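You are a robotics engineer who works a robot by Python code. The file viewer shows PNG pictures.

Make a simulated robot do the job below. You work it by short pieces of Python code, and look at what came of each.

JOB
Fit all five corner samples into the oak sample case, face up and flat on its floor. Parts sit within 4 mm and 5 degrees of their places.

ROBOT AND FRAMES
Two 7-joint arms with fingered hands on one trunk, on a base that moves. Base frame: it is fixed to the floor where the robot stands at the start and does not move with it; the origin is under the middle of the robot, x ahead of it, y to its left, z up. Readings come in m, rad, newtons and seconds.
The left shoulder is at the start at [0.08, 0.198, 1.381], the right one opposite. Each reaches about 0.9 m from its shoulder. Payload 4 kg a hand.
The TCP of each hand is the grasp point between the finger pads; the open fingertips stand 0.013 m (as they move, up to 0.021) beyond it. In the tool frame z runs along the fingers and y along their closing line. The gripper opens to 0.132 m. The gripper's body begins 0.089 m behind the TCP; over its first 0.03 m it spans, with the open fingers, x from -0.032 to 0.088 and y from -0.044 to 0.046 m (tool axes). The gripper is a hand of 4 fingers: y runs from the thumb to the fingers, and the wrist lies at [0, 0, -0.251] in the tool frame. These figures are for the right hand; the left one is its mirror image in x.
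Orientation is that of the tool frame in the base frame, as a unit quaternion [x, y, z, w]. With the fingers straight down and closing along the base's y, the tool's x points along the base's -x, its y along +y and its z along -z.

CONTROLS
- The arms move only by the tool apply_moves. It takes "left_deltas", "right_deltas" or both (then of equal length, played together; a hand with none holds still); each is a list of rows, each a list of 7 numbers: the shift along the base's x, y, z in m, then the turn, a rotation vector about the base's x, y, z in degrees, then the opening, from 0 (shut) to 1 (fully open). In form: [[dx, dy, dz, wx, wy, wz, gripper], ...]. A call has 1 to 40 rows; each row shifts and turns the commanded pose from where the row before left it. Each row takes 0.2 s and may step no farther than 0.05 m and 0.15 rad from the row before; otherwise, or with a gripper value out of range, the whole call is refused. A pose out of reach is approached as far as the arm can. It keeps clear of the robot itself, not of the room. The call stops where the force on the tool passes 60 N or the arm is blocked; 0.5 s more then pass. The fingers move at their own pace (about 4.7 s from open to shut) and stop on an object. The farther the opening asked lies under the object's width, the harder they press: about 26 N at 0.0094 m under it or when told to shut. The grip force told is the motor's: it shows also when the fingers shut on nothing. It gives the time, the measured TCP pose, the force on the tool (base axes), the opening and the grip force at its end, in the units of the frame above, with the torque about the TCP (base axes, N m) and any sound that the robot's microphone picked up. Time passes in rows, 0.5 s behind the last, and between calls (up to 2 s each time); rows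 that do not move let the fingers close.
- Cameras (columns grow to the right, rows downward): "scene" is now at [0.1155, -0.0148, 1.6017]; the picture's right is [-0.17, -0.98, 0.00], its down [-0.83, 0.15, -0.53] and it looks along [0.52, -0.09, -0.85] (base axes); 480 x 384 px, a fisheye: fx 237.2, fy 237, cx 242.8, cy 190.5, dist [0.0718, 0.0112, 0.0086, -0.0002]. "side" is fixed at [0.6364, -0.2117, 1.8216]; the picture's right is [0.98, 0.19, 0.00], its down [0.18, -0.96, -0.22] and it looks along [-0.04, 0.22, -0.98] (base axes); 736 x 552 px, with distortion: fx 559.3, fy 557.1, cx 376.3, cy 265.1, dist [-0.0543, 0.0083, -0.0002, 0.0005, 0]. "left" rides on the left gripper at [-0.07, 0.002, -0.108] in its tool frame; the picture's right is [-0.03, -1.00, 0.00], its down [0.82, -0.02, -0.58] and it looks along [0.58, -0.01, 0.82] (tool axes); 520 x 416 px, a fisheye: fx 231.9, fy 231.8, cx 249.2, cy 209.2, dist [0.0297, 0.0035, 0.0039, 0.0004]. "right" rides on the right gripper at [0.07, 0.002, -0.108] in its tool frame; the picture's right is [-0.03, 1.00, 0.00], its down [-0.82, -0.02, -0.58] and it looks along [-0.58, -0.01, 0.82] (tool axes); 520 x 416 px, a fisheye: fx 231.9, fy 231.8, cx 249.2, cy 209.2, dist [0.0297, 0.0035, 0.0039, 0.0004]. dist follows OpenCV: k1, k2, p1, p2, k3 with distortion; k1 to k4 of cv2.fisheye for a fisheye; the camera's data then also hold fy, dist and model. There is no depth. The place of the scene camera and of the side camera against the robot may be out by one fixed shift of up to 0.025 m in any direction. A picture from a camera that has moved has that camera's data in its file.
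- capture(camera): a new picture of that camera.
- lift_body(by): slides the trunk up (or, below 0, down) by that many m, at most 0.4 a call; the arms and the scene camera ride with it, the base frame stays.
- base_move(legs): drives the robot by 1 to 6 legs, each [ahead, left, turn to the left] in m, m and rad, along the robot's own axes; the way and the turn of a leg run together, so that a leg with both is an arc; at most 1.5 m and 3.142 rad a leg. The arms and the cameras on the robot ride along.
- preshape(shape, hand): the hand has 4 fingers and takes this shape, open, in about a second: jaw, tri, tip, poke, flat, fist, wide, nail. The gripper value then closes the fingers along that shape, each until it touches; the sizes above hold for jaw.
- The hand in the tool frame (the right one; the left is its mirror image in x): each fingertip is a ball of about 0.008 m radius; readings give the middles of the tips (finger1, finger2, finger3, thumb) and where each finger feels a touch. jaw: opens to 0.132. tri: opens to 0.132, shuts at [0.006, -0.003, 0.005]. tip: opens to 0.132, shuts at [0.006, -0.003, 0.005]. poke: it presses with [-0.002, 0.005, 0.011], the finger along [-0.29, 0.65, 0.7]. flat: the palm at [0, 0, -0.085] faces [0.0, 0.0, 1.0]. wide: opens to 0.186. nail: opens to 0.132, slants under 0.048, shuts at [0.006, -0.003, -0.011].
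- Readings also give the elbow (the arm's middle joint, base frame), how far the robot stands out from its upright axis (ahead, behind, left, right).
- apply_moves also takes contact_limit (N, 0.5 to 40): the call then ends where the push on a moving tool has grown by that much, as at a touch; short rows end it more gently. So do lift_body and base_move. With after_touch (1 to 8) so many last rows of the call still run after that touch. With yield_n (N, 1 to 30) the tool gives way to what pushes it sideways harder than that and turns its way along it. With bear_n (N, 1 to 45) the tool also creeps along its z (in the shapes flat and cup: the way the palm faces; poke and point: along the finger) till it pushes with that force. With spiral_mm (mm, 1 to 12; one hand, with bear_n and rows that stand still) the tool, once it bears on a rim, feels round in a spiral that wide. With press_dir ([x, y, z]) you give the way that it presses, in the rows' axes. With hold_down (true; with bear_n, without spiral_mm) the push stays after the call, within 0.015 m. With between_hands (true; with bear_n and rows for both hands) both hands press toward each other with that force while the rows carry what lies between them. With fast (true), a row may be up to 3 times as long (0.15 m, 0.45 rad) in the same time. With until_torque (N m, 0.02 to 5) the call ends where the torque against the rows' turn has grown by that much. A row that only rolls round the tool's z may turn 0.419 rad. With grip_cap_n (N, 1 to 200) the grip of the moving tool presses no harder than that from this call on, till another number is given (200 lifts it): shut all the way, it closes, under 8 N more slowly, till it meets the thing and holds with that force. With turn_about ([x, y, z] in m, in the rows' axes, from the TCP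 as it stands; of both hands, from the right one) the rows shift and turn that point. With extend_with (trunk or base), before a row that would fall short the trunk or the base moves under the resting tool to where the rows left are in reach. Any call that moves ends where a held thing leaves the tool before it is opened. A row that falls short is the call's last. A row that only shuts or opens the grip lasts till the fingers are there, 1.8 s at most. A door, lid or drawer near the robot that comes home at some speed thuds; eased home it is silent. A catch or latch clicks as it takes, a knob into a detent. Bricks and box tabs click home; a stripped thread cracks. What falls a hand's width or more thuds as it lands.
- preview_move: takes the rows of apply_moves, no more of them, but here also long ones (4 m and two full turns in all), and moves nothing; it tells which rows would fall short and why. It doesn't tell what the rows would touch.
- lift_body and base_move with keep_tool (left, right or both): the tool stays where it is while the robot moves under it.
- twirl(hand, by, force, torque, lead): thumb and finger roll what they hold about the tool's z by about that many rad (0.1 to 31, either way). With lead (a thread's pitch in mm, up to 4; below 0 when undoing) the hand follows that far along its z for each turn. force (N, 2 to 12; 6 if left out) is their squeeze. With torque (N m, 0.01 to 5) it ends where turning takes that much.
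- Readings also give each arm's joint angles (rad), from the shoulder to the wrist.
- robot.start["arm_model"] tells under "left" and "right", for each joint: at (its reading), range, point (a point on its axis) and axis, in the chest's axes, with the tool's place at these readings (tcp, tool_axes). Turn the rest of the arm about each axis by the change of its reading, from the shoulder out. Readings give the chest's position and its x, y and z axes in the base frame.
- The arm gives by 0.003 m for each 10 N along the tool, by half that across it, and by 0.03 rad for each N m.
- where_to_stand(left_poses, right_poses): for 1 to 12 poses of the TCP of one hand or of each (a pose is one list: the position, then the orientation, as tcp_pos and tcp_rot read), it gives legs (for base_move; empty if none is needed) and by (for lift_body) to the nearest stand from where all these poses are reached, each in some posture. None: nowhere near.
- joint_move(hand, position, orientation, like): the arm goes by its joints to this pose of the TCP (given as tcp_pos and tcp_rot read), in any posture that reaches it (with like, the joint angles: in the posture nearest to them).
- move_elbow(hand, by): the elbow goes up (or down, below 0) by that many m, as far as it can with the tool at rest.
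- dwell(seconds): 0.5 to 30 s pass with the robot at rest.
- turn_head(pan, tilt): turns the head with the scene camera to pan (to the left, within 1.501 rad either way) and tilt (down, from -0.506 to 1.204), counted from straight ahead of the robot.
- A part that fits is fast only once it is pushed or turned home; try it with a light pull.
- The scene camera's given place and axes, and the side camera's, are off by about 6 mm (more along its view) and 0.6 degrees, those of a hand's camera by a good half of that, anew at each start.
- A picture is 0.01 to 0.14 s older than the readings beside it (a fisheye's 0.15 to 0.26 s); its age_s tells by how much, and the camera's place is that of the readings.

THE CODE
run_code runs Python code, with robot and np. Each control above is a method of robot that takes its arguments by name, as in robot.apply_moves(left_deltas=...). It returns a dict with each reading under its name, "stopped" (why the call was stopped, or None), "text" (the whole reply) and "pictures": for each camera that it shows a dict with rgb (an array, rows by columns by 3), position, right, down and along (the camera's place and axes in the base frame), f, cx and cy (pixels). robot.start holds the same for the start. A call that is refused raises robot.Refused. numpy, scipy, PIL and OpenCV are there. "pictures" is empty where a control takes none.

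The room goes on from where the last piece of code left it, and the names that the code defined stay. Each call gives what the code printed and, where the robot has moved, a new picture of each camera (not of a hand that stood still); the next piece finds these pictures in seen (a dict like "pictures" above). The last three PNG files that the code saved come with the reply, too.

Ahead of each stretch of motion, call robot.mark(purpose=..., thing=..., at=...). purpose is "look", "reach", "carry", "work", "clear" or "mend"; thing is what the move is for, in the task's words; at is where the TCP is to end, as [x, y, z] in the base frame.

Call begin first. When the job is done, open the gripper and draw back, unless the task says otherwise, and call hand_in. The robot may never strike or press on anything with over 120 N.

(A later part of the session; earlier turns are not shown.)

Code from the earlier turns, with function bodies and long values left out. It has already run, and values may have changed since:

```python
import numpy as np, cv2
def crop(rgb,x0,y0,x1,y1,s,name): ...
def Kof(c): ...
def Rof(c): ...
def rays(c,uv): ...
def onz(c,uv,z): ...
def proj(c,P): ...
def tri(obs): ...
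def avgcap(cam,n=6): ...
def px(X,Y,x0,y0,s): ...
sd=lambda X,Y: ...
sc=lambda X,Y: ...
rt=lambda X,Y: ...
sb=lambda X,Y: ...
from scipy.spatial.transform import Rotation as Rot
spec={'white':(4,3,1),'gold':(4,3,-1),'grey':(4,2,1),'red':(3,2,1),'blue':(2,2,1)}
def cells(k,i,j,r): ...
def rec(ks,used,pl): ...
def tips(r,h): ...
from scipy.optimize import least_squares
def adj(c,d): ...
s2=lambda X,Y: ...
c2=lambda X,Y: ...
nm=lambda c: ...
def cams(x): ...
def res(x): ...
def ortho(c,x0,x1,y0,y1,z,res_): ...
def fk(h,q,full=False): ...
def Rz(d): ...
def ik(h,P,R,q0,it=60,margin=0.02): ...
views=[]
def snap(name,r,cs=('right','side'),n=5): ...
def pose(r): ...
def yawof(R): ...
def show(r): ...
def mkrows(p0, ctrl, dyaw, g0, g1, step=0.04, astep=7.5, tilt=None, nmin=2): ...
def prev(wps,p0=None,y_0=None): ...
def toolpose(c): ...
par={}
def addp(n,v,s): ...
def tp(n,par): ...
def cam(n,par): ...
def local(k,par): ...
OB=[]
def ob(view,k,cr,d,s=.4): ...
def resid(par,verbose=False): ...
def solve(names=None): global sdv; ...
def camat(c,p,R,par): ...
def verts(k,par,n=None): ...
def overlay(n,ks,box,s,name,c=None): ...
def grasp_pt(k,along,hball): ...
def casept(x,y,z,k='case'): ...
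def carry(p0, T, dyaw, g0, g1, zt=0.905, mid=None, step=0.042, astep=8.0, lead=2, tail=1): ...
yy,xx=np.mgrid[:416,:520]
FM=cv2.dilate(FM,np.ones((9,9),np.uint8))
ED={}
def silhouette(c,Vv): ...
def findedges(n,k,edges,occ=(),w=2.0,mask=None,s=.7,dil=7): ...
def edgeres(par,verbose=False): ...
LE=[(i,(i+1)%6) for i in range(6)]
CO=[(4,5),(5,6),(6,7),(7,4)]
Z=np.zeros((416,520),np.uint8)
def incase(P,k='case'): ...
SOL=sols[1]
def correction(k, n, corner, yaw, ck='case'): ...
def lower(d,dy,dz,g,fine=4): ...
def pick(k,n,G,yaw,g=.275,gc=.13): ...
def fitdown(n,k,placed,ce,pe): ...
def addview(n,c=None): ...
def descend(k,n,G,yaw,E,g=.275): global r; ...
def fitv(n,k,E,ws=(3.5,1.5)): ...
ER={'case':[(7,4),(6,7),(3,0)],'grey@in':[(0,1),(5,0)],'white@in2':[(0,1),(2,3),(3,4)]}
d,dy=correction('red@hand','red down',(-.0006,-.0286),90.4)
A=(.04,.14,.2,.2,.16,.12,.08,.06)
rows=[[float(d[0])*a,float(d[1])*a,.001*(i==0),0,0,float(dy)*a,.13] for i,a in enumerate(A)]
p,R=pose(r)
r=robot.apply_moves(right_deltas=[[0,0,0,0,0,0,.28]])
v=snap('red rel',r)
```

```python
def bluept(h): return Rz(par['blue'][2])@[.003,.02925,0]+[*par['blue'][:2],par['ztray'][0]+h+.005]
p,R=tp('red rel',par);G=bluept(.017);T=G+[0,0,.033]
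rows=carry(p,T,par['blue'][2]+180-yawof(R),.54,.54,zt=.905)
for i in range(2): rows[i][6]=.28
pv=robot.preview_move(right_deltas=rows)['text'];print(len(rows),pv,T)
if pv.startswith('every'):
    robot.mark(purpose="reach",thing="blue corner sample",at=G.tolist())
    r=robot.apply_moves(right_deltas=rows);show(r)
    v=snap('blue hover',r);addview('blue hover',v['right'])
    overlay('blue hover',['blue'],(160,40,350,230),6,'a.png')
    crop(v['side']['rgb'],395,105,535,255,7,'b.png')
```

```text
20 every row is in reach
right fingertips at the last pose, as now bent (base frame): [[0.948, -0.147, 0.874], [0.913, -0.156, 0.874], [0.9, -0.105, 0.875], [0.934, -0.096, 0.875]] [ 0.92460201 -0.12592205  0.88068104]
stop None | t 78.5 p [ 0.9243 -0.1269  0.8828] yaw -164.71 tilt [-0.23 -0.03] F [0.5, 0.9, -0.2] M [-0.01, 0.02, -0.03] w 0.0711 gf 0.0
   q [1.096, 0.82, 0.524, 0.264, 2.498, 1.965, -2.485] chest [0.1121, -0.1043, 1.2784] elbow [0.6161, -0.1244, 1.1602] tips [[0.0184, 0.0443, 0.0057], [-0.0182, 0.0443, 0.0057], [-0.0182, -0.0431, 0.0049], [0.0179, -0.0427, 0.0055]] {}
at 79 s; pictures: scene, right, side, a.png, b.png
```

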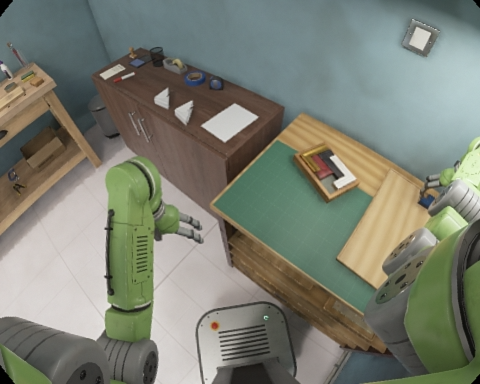

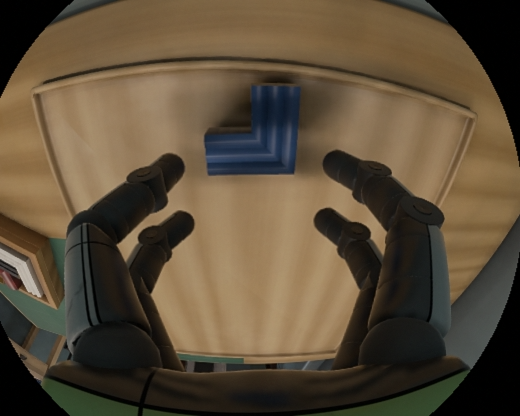

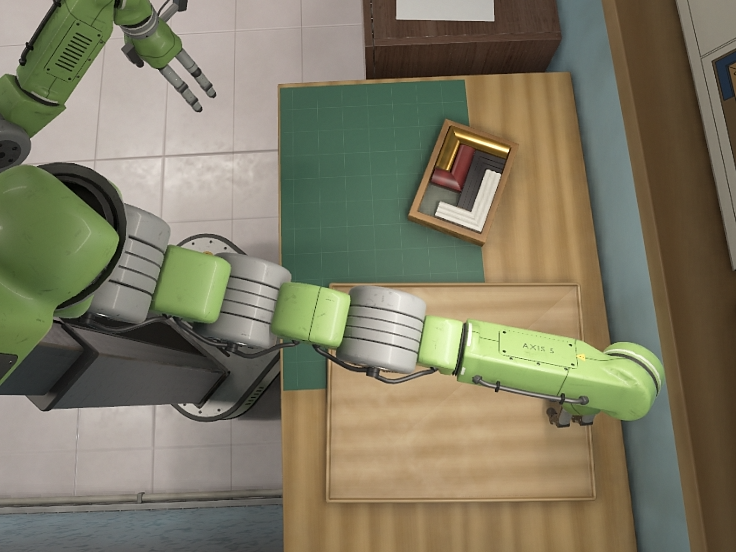

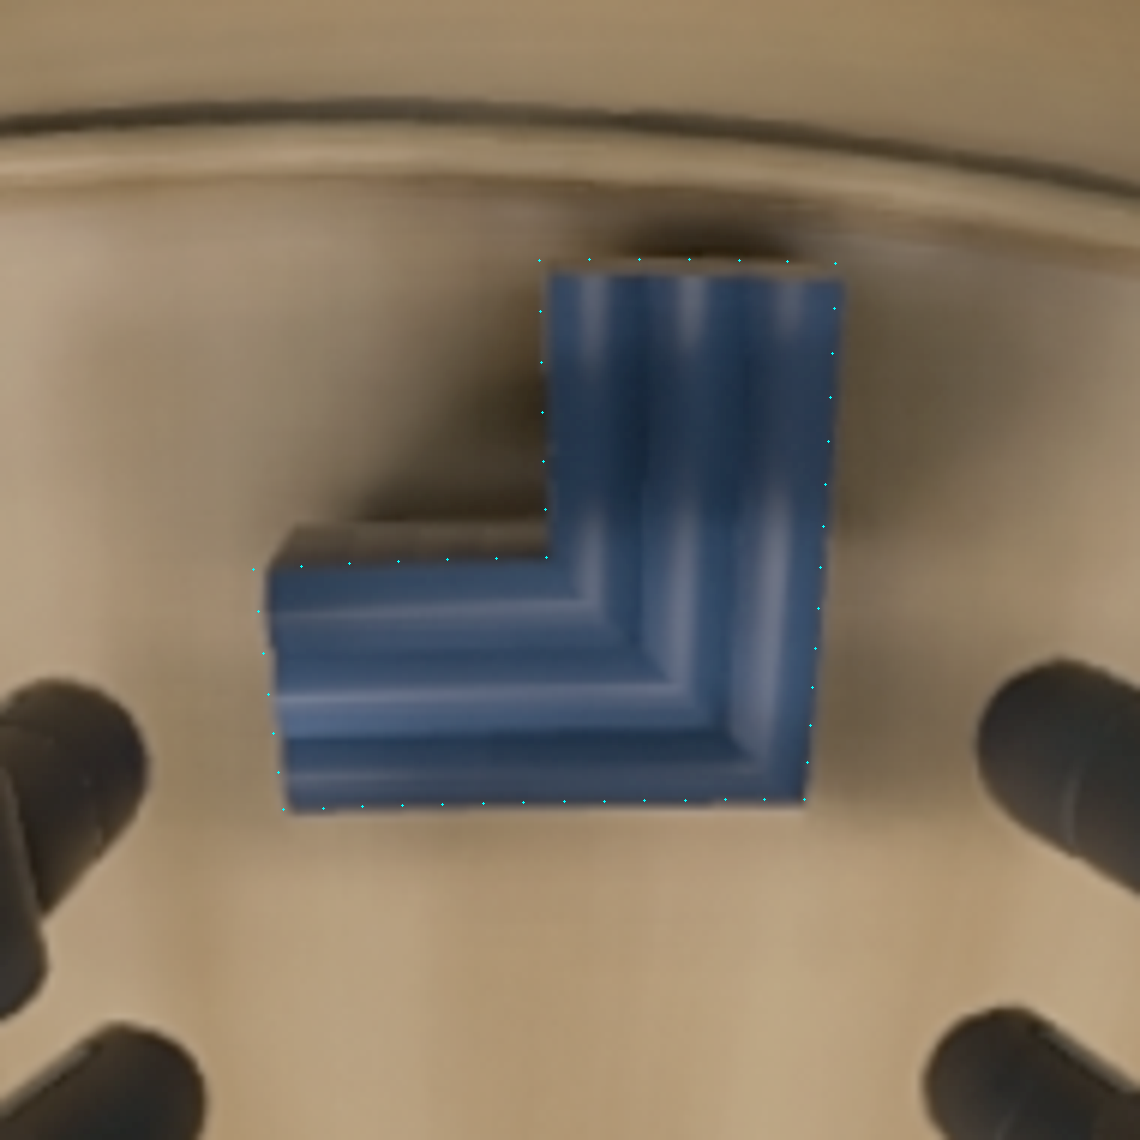

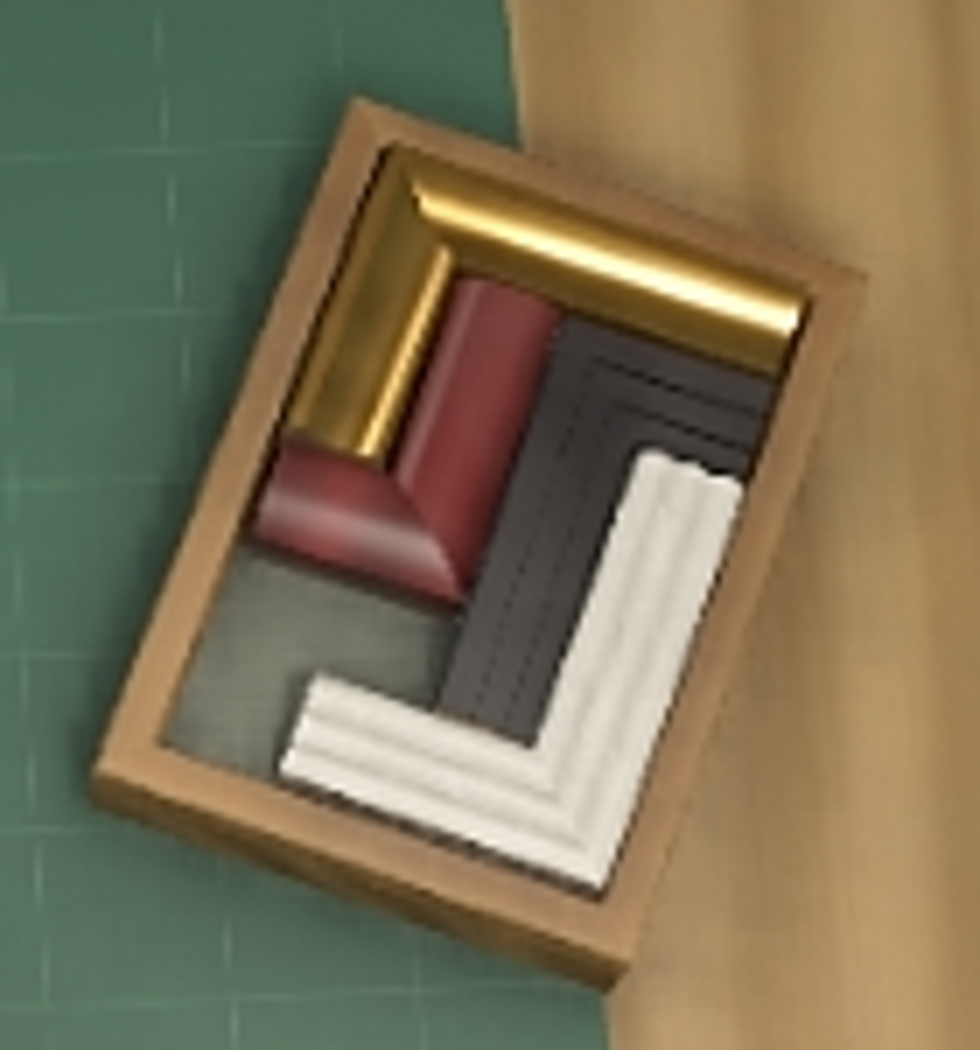

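```python
FM0=FM.copy();FM=np.zeros_like(FM0)
cv2.fillPoly(FM,[np.array([(200,148),(130,158),(70,212),(60,365),(185,372),(160,280),(208,232),(208,205),(150,215),(200,190)]),np.array([(306,145),(390,158),(445,200),(455,365),(335,372),(352,275),(300,230),(300,203),(365,215),(306,188)])],1)
FM[360:]=1;FM[np.hypot(xx-249,yy-209)>268]=1;FM=cv2.dilate(FM,np.ones((7,7),np.uint8))
ob('blue hover','blue',(160,40,6),{0:(806,803),1:(845,281),2:(547,275),3:(550,558),4:(263,571),5:(288,813),10:(296,525)},.4)
solve(['vblue hover','blue','hblue'])
findedges('blue hover','blue',LE,w=1.5)
solve(['vblue hover','blue','hblue']);edgeres(par,'blue hover')
for n in ['hblue','blue','vblue hover']: print(n,par[n].round(4),sdv[n].round(4))
G=bluept(.017)
descend('blue','blue hover',G,par['blue'][2]+180,LE,g=.51)
overlay('blue low',['blue'],(150,50,360,250),6,'a.png')
```

```text
blue hover blue {(0, 1): (14, -0.2, 0.15), (1, 2): (4, 0.5, 0.09), (2, 3): (8, -0.35, 0.34), (3, 4): (6, -0.0, 0.13), (4, 5): (6, -0.14, 0.13), (5, 0): (14, 0.04, 0.12)}
hblue [0.0183 0.018 ] [0.0004 0.0006]
blue [ 0.9292 -0.1549 14.9473] [0.0003 0.0002 0.1948]
vblue hover [0.0011 0.0006 0.0011 0.0011 0.0015 0.0017] [0.0003 0.0002 0.0005 0.0029 0.003  0.0029]
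[-0.00171837  0.00081366 -0.03508613] -0.4797782792811631
stop None | t 80.4 p [ 0.9235 -0.1244  0.8459] yaw -165.30 tilt [-0.23 -0.03] F [0.1, 0.0, -0.1] M [0.0, 0.02, 0.0] w 0.067 gf 0.1
   q [1.093, 0.843, 0.405, 0.286, 2.548, 1.862, -2.419] chest [0.1122, -0.1045, 1.2784] elbow [0.6179, -0.1237, 1.1454] tips [[0.0176, 0.0406, 0.0056], [-0.0168, 0.0406, 0.0057], [-0.0181, -0.042, 0.0049], [0.0177, -0.0419, 0.0048]] {}
blue low blue {(0, 1): (9, -0.0, 0.26), (1, 2): (6, -0.53, 0.13), (2, 3): (11, -0.26, 0.38), (3, 4): (8, 0.83, 0.18), (4, 5): (1, 0.91, 0.0), (5, 0): (14, 0.23, 0.17)}
left to go [ 0.00145233 -0.0000484   0.00550277] 0.5037643108821612
at 80 s; pictures: scene, right, side, a.png
```

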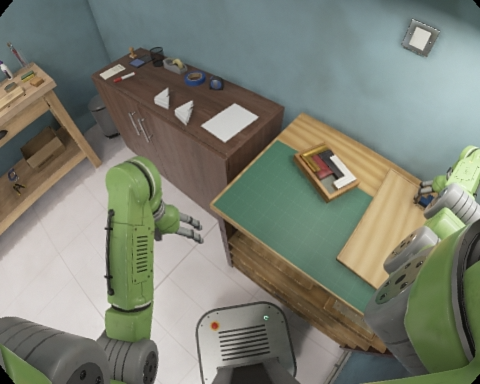

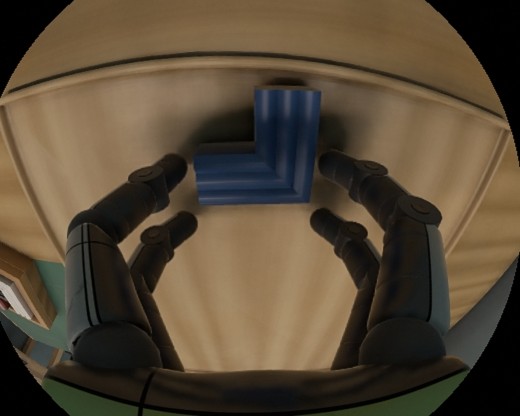

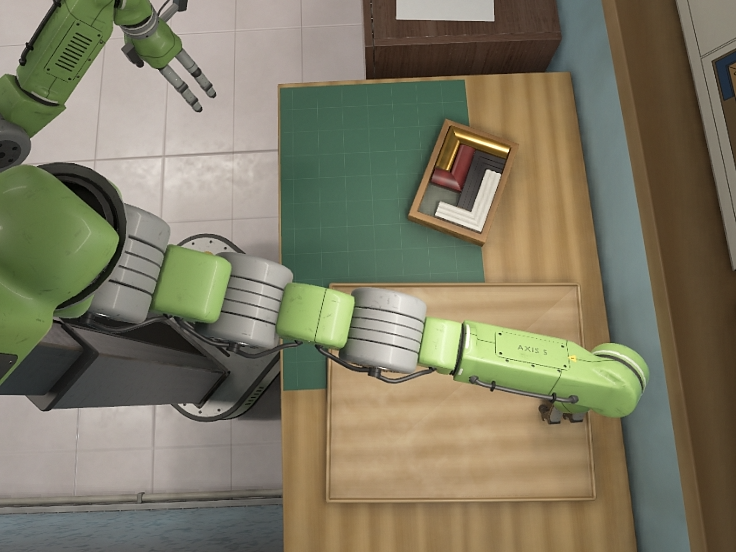

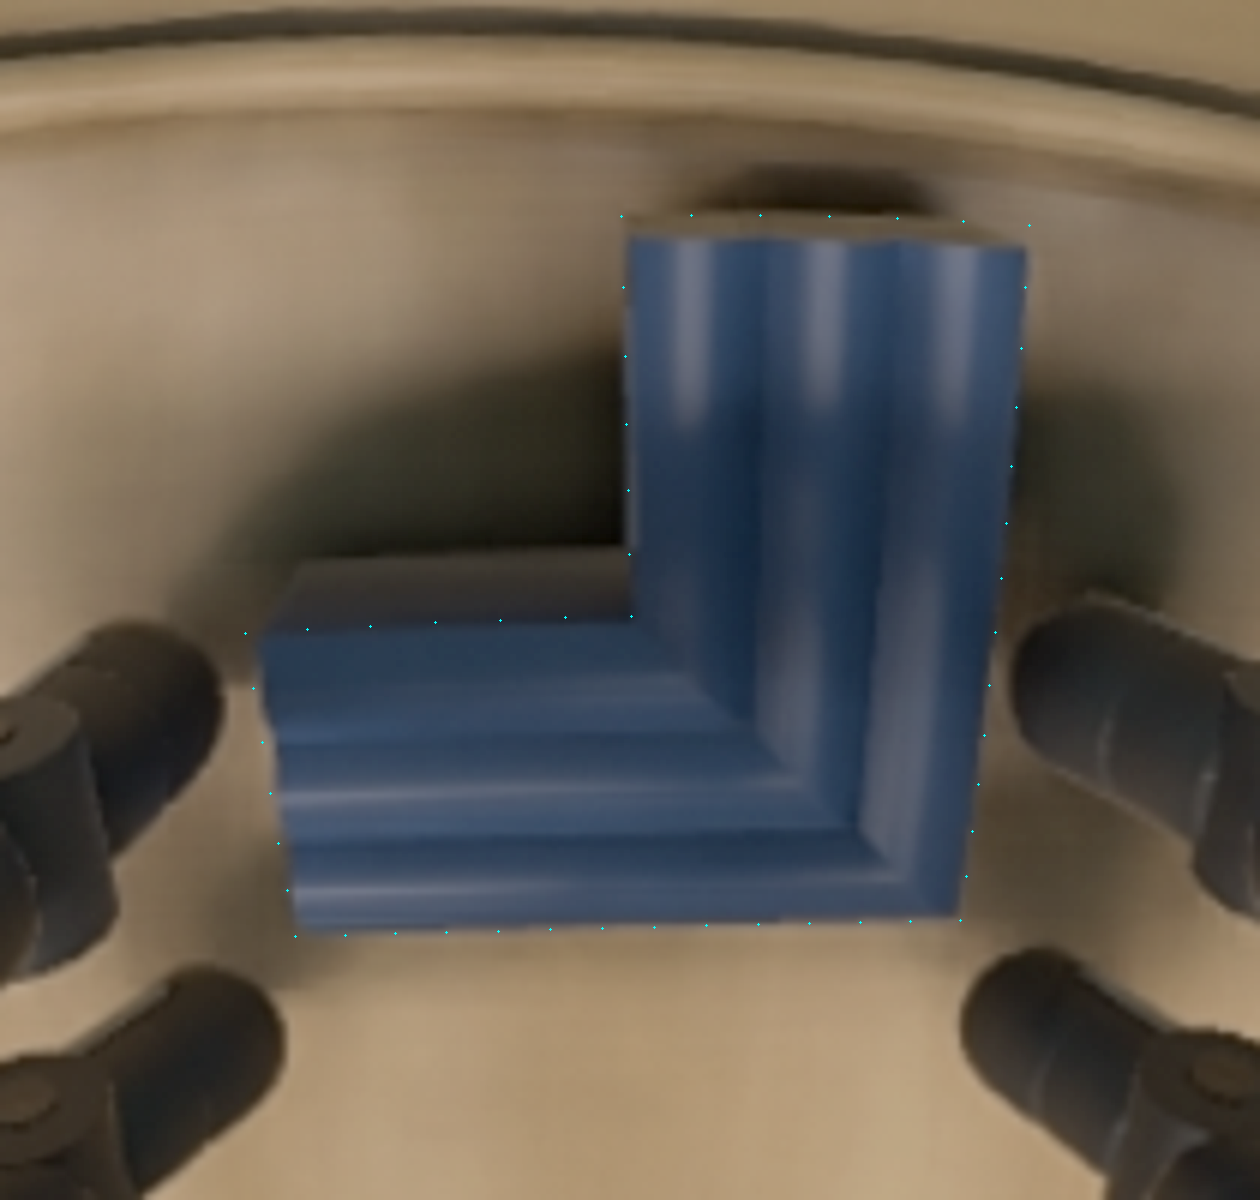

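```python
ED.pop(('blue low','blue'))
ob('blue low','blue',(150,50,6),{0:(958,916),1:(1029,249),2:(627,238),3:(634,620),4:(261,634),5:(298,932),10:(301,561)},.4)
solve(['vblue low']);p,R=tp('blue low',par);d=G-p;print(d,(par['blue'][2]+180-yawof(R)+180)%360-180)
d=np.clip(d,-.002,.002)
r=robot.apply_moves(right_deltas=[[float(d[0]),float(d[1]),float(d[2]),0,0,0,.51],[0,0,0,0,0,0,.365]],grip_cap_n=10);show(r)
v=snap('blue grip',r);addview('blue grip',v['right'])
addp('blue@hand',[-.003,.0292,.022,180,0,0],[.003,.001,.002,2,1,1])
overlay('blue grip',['blue@hand'],(150,50,360,250),6,'a.png')
```

```text
[ 0.00002194 -0.00062135  0.00276651] 0.11693185316062227
stop None | t 81.8 p [ 0.9213 -0.125   0.8463] yaw -165.18 tilt [-0.23 -0.03] F [0.3, 0.7, 0.1] M [-0.02, 0.02, -0.01] w 0.0472 gf 4.4
   q [1.093, 0.834, 0.417, 0.286, 2.545, 1.871, -2.424] chest [0.1122, -0.1045, 1.2783] elbow [0.6194, -0.1241, 1.1453] tips [[0.0176, 0.0359, 0.0048], [-0.0175, 0.0181, 0.0021], [-0.0179, -0.0179, 0.0019], [0.0179, -0.0355, 0.0046]] {'right_touch': [[0.0181, 0.029, 0.0059], None, None, [0.0178, -0.0296, 0.0052]]}
at 82 s; pictures: scene, right, side, a.png
```

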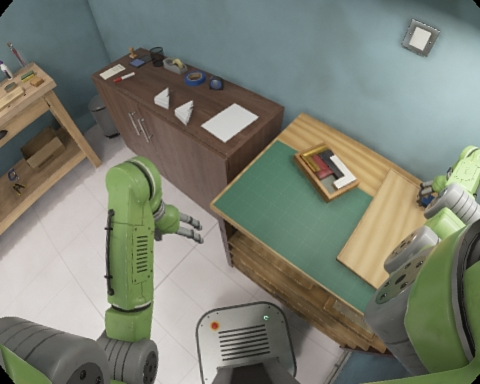

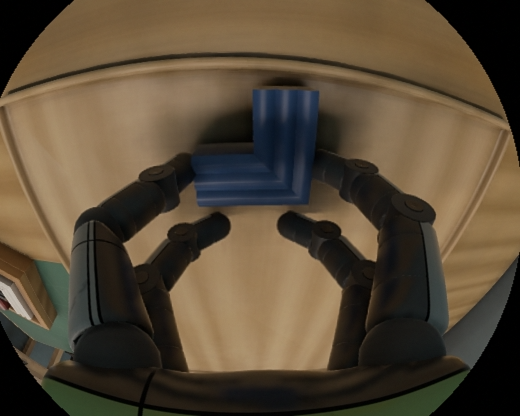

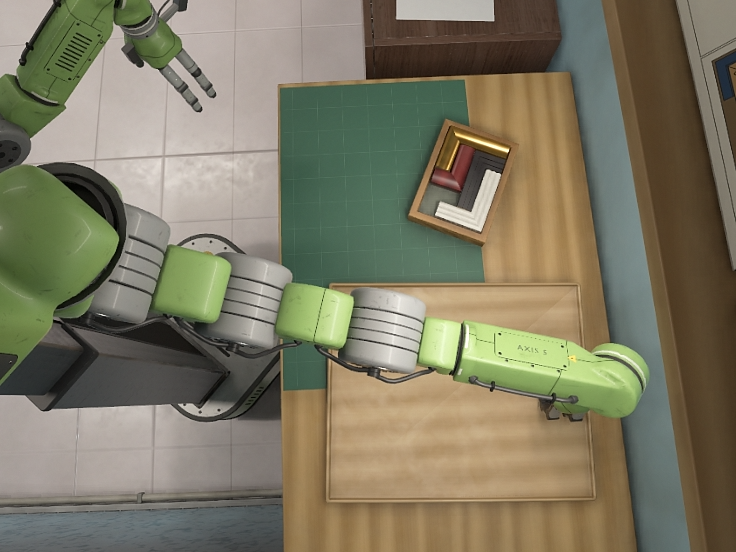

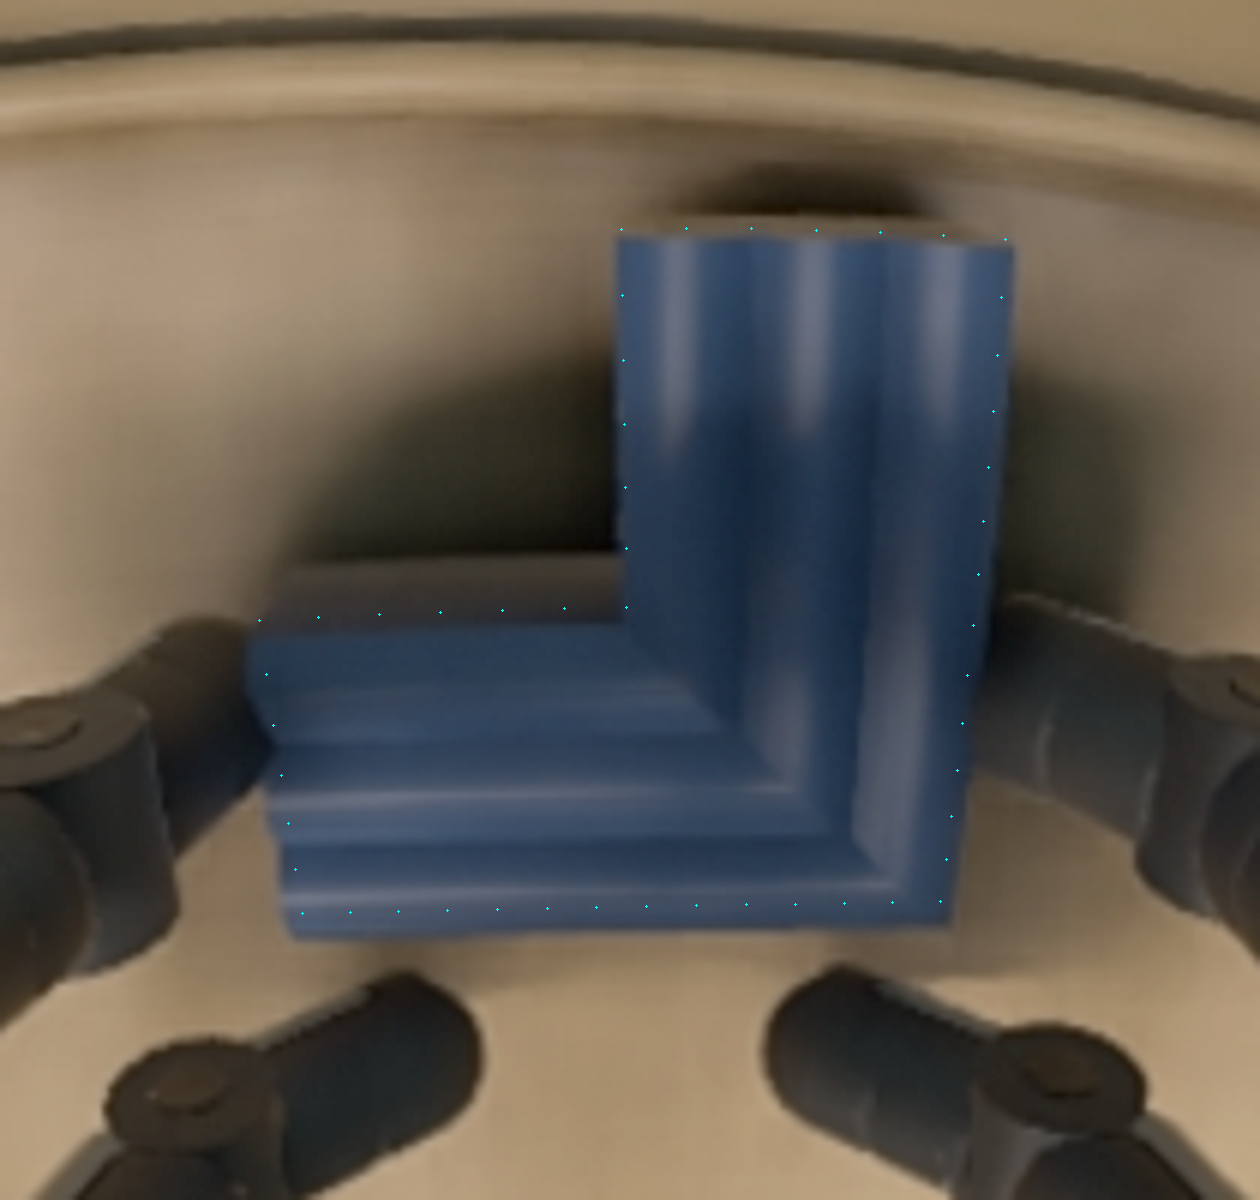

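```python
ob('blue grip','blue@hand',(150,50,6),{0:(948,926),1:(1016,247),2:(615,239),3:(624,624),4:(252,642),5:(290,940),10:(292,568)},.4)
solve(['blue@hand']);print(par['blue@hand'].round(4))
p,R=tp('blue grip',par);d,dy=correction('blue@hand','blue grip',(-.0588,-.0305),-90);T=np.r_[p[:2]+d,.891];print(T,dy)
gb=.31
rows=[[0,0,0,0,0,0,gb]]+carry(p,T,dy,gb,gb,zt=.908)
pv=robot.preview_move(right_deltas=rows)['text'];print(len(rows),pv)
if pv.startswith('every'):
    robot.mark(purpose="carry",thing="blue corner sample",at=[T[0],T[1],.878])
    r=robot.apply_moves(right_deltas=rows);show(r)
    v=snap('blue over',r);addview('blue over',v['right'])
    overlay('blue over',['case','blue@hand','white@in2','red@in'],(90,30,370,300),4,'a.png')
```

```text
[ -0.0032   0.0291   0.0183 180.1753  -0.0514   0.1739]
[0.67732156 0.18948905 0.891     ] -114.50951245051515
21 every row is in reach
right fingertips at the last pose, as now bent (base frame): [[0.639, 0.178, 0.885], [0.662, 0.211, 0.888], [0.698, 0.205, 0.888], [0.708, 0.166, 0.885]]
stop None | t 86.4 p [0.6761 0.1909 0.8901] yaw 80.34 tilt [-0.1  -0.24] F [0.3, -0.1, -0.3] M [-0.02, 0.0, -0.02] w 0.0451 gf 9.9
   q [0.365, 0.105, 0.913, 0.96, 2.065, 2.613, -0.178] chest [0.1124, -0.1024, 1.2801] elbow [0.4563, -0.0039, 1.0528] tips [[0.0176, 0.0359, 0.0048], [-0.0174, 0.0153, 0.0004], [-0.0175, -0.0147, 0.0018], [0.0182, -0.0346, 0.0053]] {'right_touch': [[0.0179, 0.03, 0.0051], None, None, [0.0177, -0.029, 0.0051]]}
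at 86 s; pictures: scene, right, side, a.png
```

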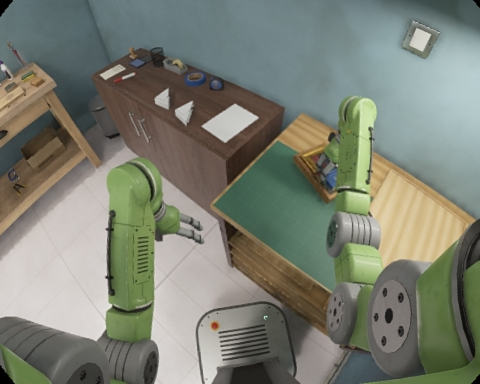

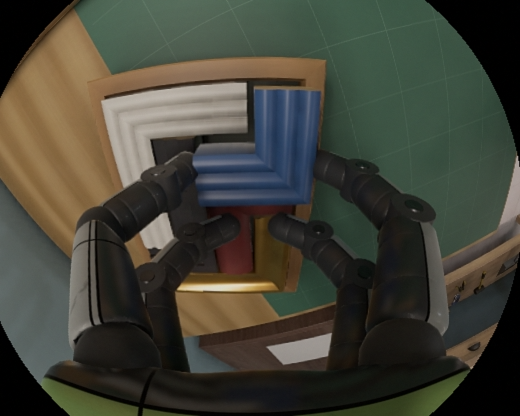

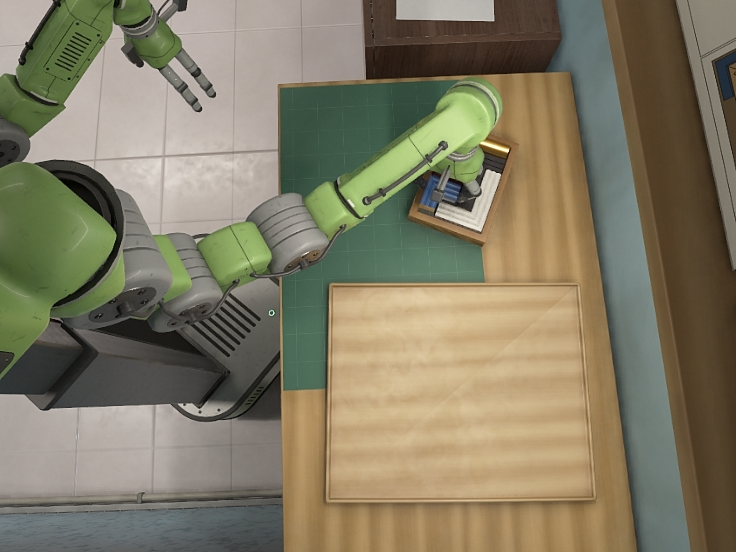

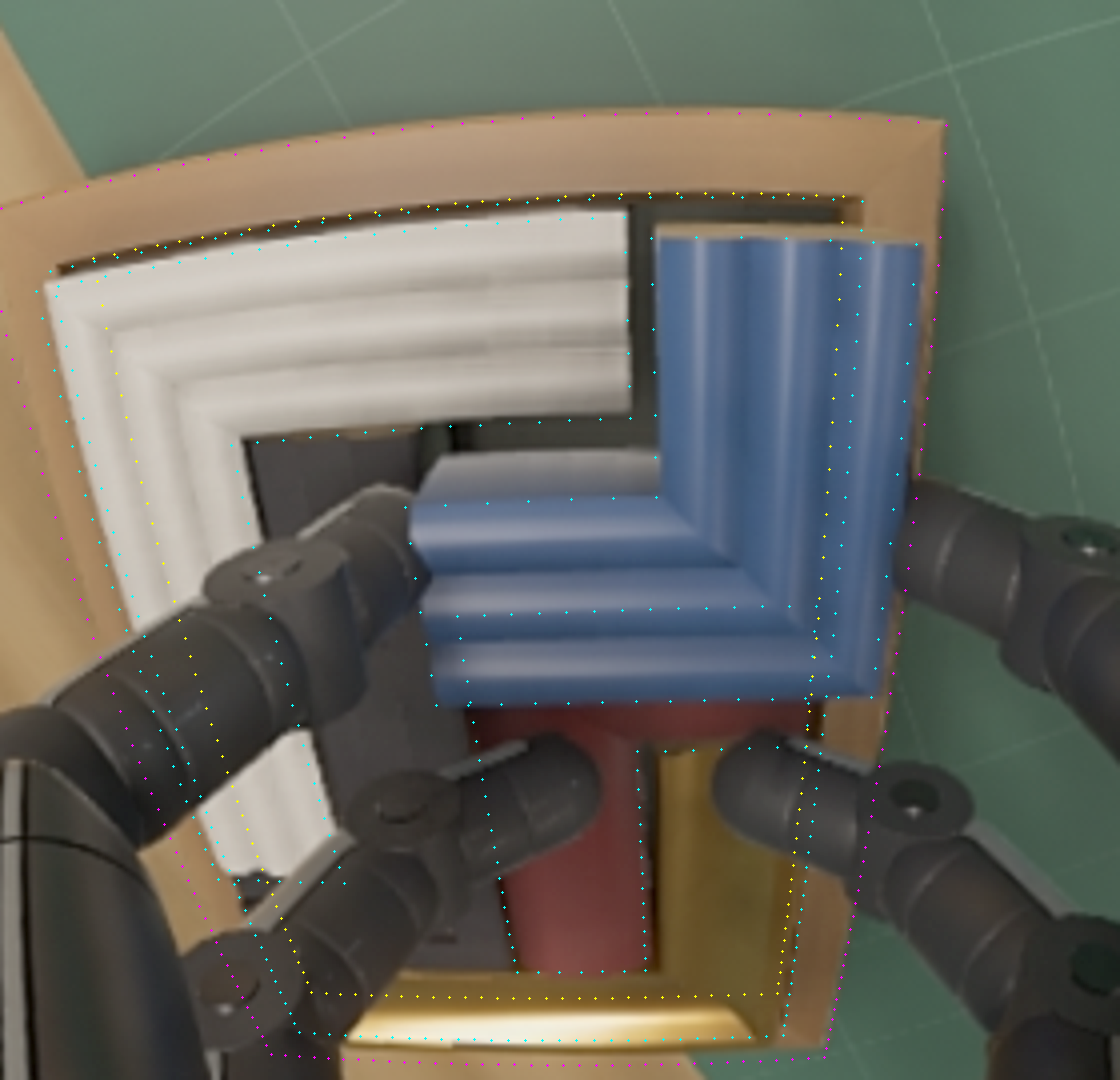

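```python
cr=(90,30,4)
OB[:]=[o for o in OB if o[0]!='blue grip']
cv2.fillPoly(FM,[np.array([(180,218),(230,209),(244,220),(244,236),(200,260),(175,285),(150,260)]),np.array([(264,220),(280,209),(336,220),(370,262),(345,285),(300,256),(264,236)])],1)
ob('blue over','blue@hand',cr,{0:(879,697),1:(922,245),2:(656,238),3:(661,496),4:(413,507),5:(437,707),10:(440,457)},.5)
ob('blue over','case',cr,{4:(945,119),0:(864,198),1:(56,265),7:(826,1047)},.5)
ob('blue over','white@in2',cr,{0:(44,284),3:(241,438),4:(631,411),5:(626,210),1:(226,875)},.6)
fr=['vblue over','blue@hand'];solve(fr)
EB={'case':[(0,1),(4,5),(7,4)],'white@in2':[(0,1),(5,0),(3,4),(4,5)]}
for q,e in EB.items(): findedges('blue over',q,e,occ=['blue@hand'],w=1.5)
findedges('blue over','blue@hand',[(0,1),(1,2),(2,3),(5,0),(9,10)],w=1.2)
solve(fr+['white@in2']);edgeres(par,'blue over');print(par['blue@hand'].round(4))
for k in('blue@hand','white@in2'): print(k,(incase(verts(k,par,'blue over'))[6:]*1000).round(1).tolist())
d,dy=correction('blue@hand','blue over',(-.059,-.0305),-90);p,R=tp('blue over',par);dz=float(.8783-p[2]);print(d,dy,dz)
if np.abs(d).max()<.003 and abs(dy)<2:
    r=robot.apply_moves(right_deltas=lower(d,dy,dz,gb,fine=2),contact_limit=2.5);show(r)
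    fitv('blue down','blue@hand',EB,ws=(4,2.5,1.5))
    overlay('blue down',['case','blue@hand','white@in2','red@in'],(70,30,370,320),4,'a.png')
```

```text
blue over case {(0, 1): (33, 0.01, 0.13), (4, 5): (40, -0.06, 0.31), (7, 4): (18, 0.06, 0.31)}
blue over white@in2 {(0, 1): (9, 0.16, 0.04), (3, 4): (16, -0.23, 0.14), (4, 5): (8, 0.21, 0.16), (5, 0): (24, -0.22, 0.19)}
blue over blue@hand {(0, 1): (8, -0.28, 0.13), (1, 2): (11, 0.13, 0.13), (2, 3): (10, -0.23, 0.2), (5, 0): (14, -0.04, 0.2), (9, 10): (9, -0.29, 0.34)}
[ -0.0028   0.0299   0.0177 180.3244   0.6503   0.8021]
blue@hand [[-60.7, -29.8, 30.9], [-60.4, -88.5, 31.7], [-31.9, -88.4, 31.3], [-32.0, -58.2, 30.9], [-1.9, -58.1, 30.4], [-2.0, -29.6, 30.0]]
white@in2 [[60.6, -89.4, 0.0], [60.6, 29.6, 0.0], [32.0, 29.6, 0.0], [32.0, -60.9, 0.0], [-28.3, -60.8, 0.0], [-28.3, -89.4, 0.0]]
[ 0.00149869 -0.00111181] -0.22315750791875644 -0.013190994874704542
stop None | t 88.5 p [0.6794 0.19   0.8786] yaw 80.34 tilt [ 0.06 -0.25] F [-0.3, 1.1, 1.1] M [-0.03, 0.0, 0.03] w 0.0448 gf 10.1
   q [0.368, 0.11, 0.862, 0.988, 2.103, 2.567, -0.145] chest [0.1123, -0.1024, 1.2801] elbow [0.4537, -0.0077, 1.047] tips [[0.0176, 0.0359, 0.0048], [-0.0174, 0.0153, 0.0004], [-0.0175, -0.0147, 0.0018], [0.0182, -0.0346, 0.0053]] {'right_touch': [[0.018, 0.0303, 0.0057], None, None, [0.0187, -0.0287, 0.0058]]}
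blue down case {(0, 1): (33, 0.03, 0.09), (4, 5): (41, -0.07, 0.12), (7, 4): (22, 0.01, 0.31)}
blue down white@in2 {(0, 1): (9, 0.21, 0.06), (3, 4): (8, -0.26, 0.16), (5, 0): (26, -0.07, 0.13)}
[0.67841463 0.18903449 0.87863204] [[-58.5, -31.4, 18.0], [-58.2, -90.1, 18.9], [-29.6, -90.0, 18.5], [-29.8, -59.8, 18.0], [0.3, -59.7, 17.6], [0.2, -31.1, 17.2]]
at 88 s; pictures: scene, right, side, a.png
```

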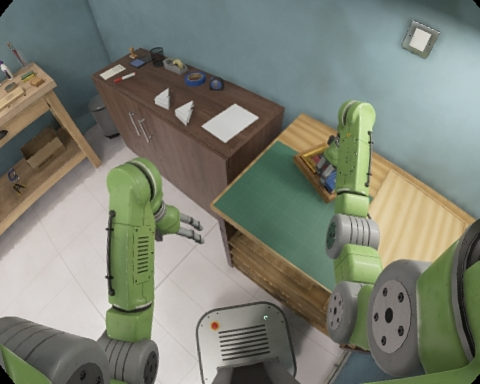

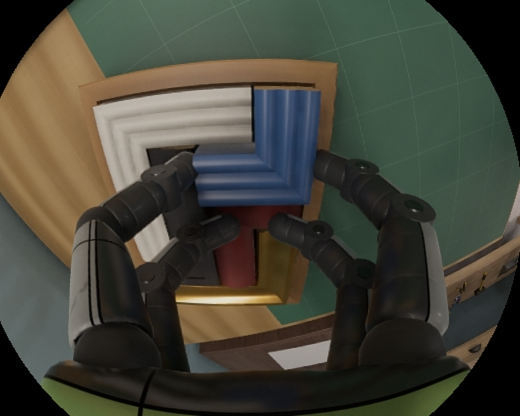

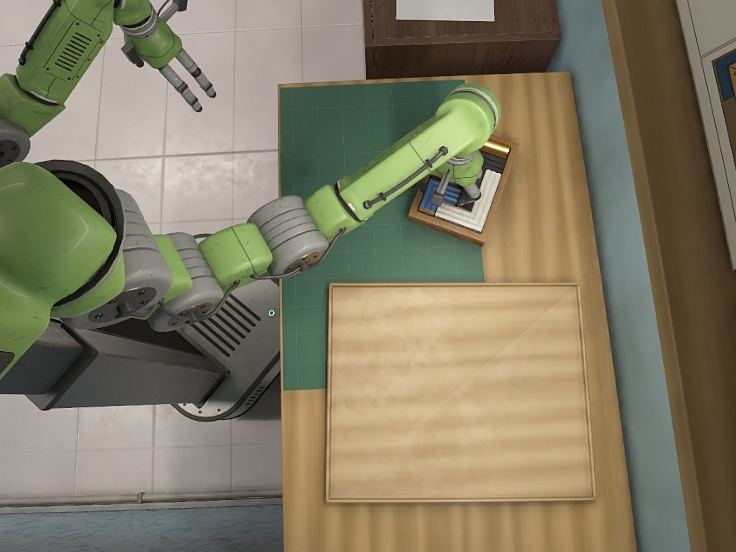

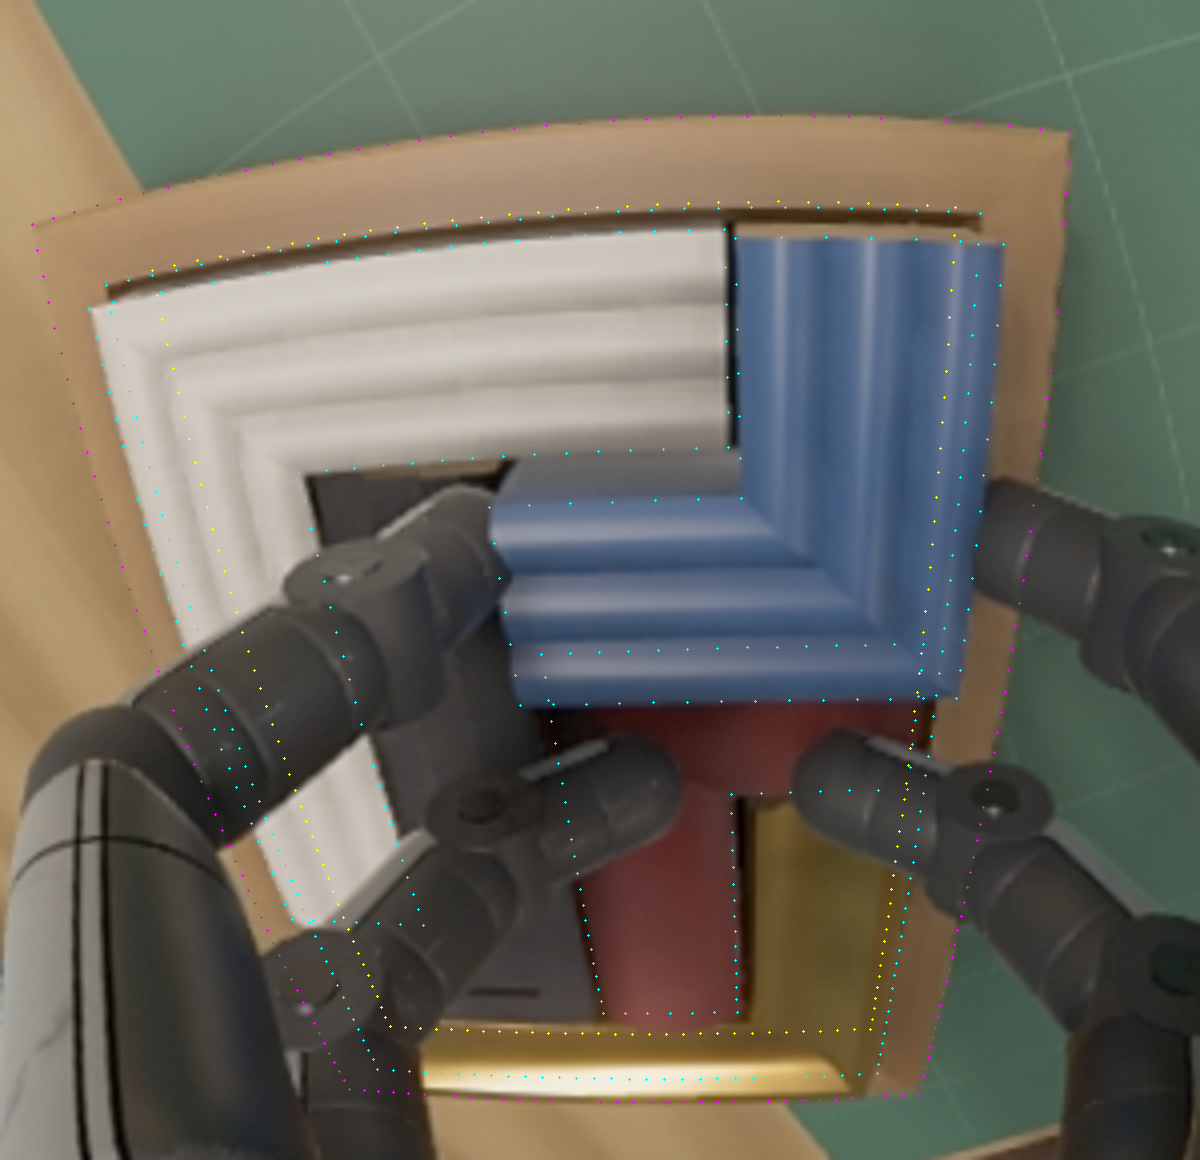

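```python
d=Rz(par['case'][2])@[-.0005,.0011,0];p,R=pose(r)
robot.mark(purpose="clear",thing="blue corner sample",at=(p+d).tolist())
r=robot.apply_moves(right_deltas=[[float(d[0]),float(d[1]),0,0,0,0,gb],[0,0,0,0,0,0,.53]]);show(r)
v=snap('blue rel',r);addview('blue rel',v['right'])
addp('blue@in',[*casept(-.059,-.0305,0)[:2],par['case'][2]-90],[.003,.003,3])
for w_ in(4,1.5):
    for q,e in EB.items(): findedges('blue rel',q,e,occ=['blue@in'],w=w_)
    solve(['vblue rel'])
overlay('blue rel',['case','blue@in'],(70,30,370,320),4,'a.png')
```

```text
stop None | t 90.3 p [0.6776 0.1911 0.8781] yaw 80.34 tilt [ 0.06 -0.25] F [-1.0, -0.4, 0.7] M [0.01, 0.0, 0.02] w 0.072 gf 0.1
   q [0.367, 0.113, 0.855, 0.988, 2.107, 2.562, -0.14] chest [0.1125, -0.1025, 1.2801] elbow [0.4566, -0.0075, 1.0479] tips [[0.0179, 0.044, 0.0054], [-0.0177, 0.0432, 0.0058], [-0.0175, -0.0482, 0.0061], [0.0181, -0.0428, 0.0056]] {'right_touch': [None, None, [-0.0177, -0.0495, 0.0152], None]}
at 90 s; pictures: scene, right, side, a.png
```

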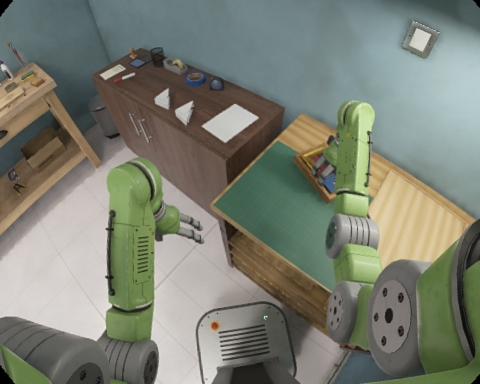

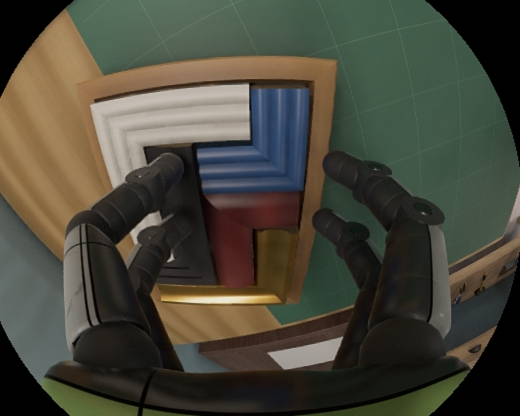

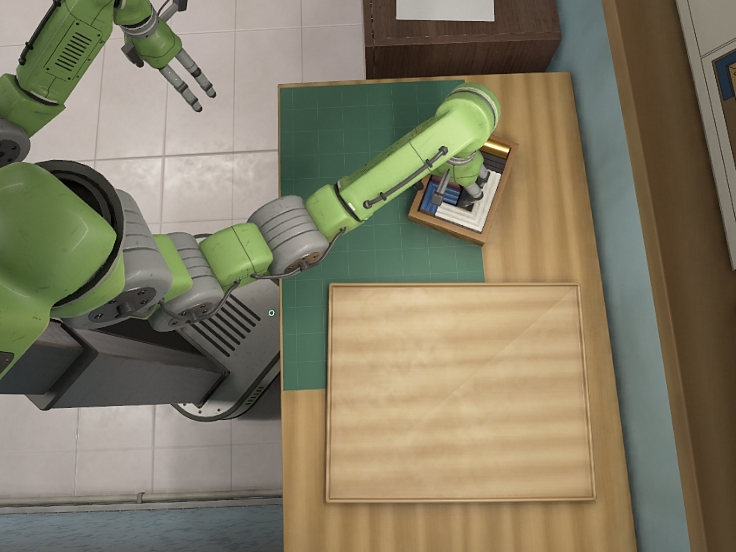

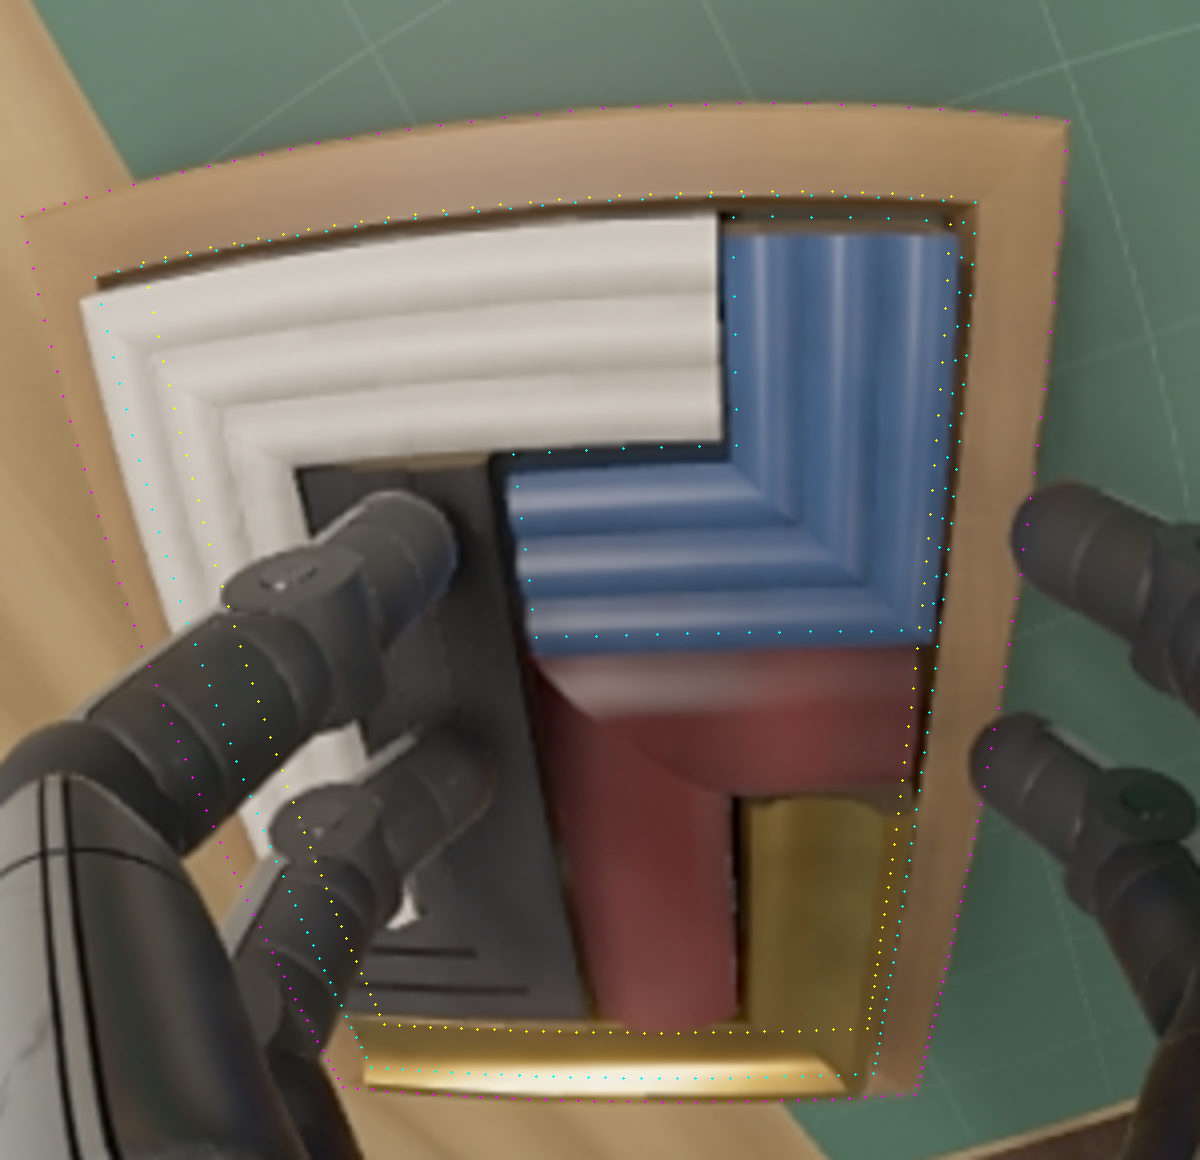

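```python
cr=(70,30,4)
bo={0:(933,642),1:(962,235),2:(727,237),3:(730,462),4:(505,475),5:(537,656)}
def freefit(k,obs,init):
    def P(x): return (local(k,par)@Rot.from_euler('xyz',x[3:],degrees=True).as_matrix().T+x[:3])
    def rs(x): return np.concatenate([(proj(cam(n,par),(P(x)@Rz(par['case'][2]).T+[*par['case'][:2],par['cz'][1]])[list(o)])-[px(*q,*c_) for q in o.values()]).ravel()/.5 for n,c_,o in obs]+[x[3:5]/2])
    o=least_squares(rs,init,x_scale=[.001]*3+[1]*3);x=o.x
    cs=np.array(cells(k,*SOL[k]),float);nom=((cs-[1.5,2.5])*par['cell'][0]).mean(0)
    lc=np.array(cells(k,0,0,0),float).mean(0)*par['cell'][0]+np.array([1,spec[k][2]])*(par['cell'][0]-par['cell'][1])/2
    cen=Rot.from_euler('xyz',x[3:],degrees=True).apply([*lc,0])+x[:3]
    print(k,'off mm',((cen-[*nom,0])*1000).round(1),'tilt',x[3:5].round(1),'yaw',round((x[5]-90*SOL[k][2]+180)%360-180,1),'cost %.1f'%o.cost)
freefit('blue',[('blue rel',cr,bo)],[-.059,-.029,0,0,0,-90])
```

```text
blue off mm [1.1 1.5 2.3] tilt [ 0.2 -1.9] yaw 0.9 cost 5.5
at 90 s; pictures: none, as the robot has not moved
```

```python
p,R=pose(r);T=np.array([.645,.095,.945])
rows=mkrows(p,[p+[0,0,.06],p+[0,0,.068],T],-18,.53,1,step=.025)
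for i,w_ in enumerate(rows): w_[6]=.53 if i==0 else 1.
pv=robot.preview_move(right_deltas=rows)['text'];print(len(rows),pv)
if pv.startswith('every'):
    robot.mark(purpose="clear",thing="oak sample case",at=T.tolist())
    r=robot.apply_moves(right_deltas=rows);show(r)
    v=snap('end',r,('right','side','scene'),n=8);addview('end',v['right'])
    for w_ in(3,1.5):
        findedges('end','case',CO,w=w_,mask=Z);solve(['vend'])
    overlay('end',['case'],(150,130,350,330),6,'a.png')
    crop(v['side']['rgb'],395,105,535,255,8,'b.png')
```

```text
10 every row is in reach
right fingertips at the last pose, as now bent (base frame): [[0.598, 0.099, 0.939], [0.616, 0.13, 0.938], [0.696, 0.088, 0.938], [0.675, 0.058, 0.939]]
stop None | t 92.8 p [0.6441 0.0958 0.9427] yaw 62.01 tilt [0.14 0.22] F [-0.3, 0.4, -0.4] M [-0.02, -0.01, 0.03] w 0.1319 gf 0.1
   q [0.496, -0.403, 1.515, 0.937, 1.911, 2.793, -0.145] chest [0.1111, -0.1039, 1.2848] elbow [0.4059, -0.0681, 1.0881] tips [[0.0175, 0.0741, 0.0056], [-0.0179, 0.0739, 0.0067], [-0.0182, -0.074, 0.0049], [0.018, -0.0738, 0.0051]] {}
at 93 s; pictures: scene, right, side, a.png, b.png
```

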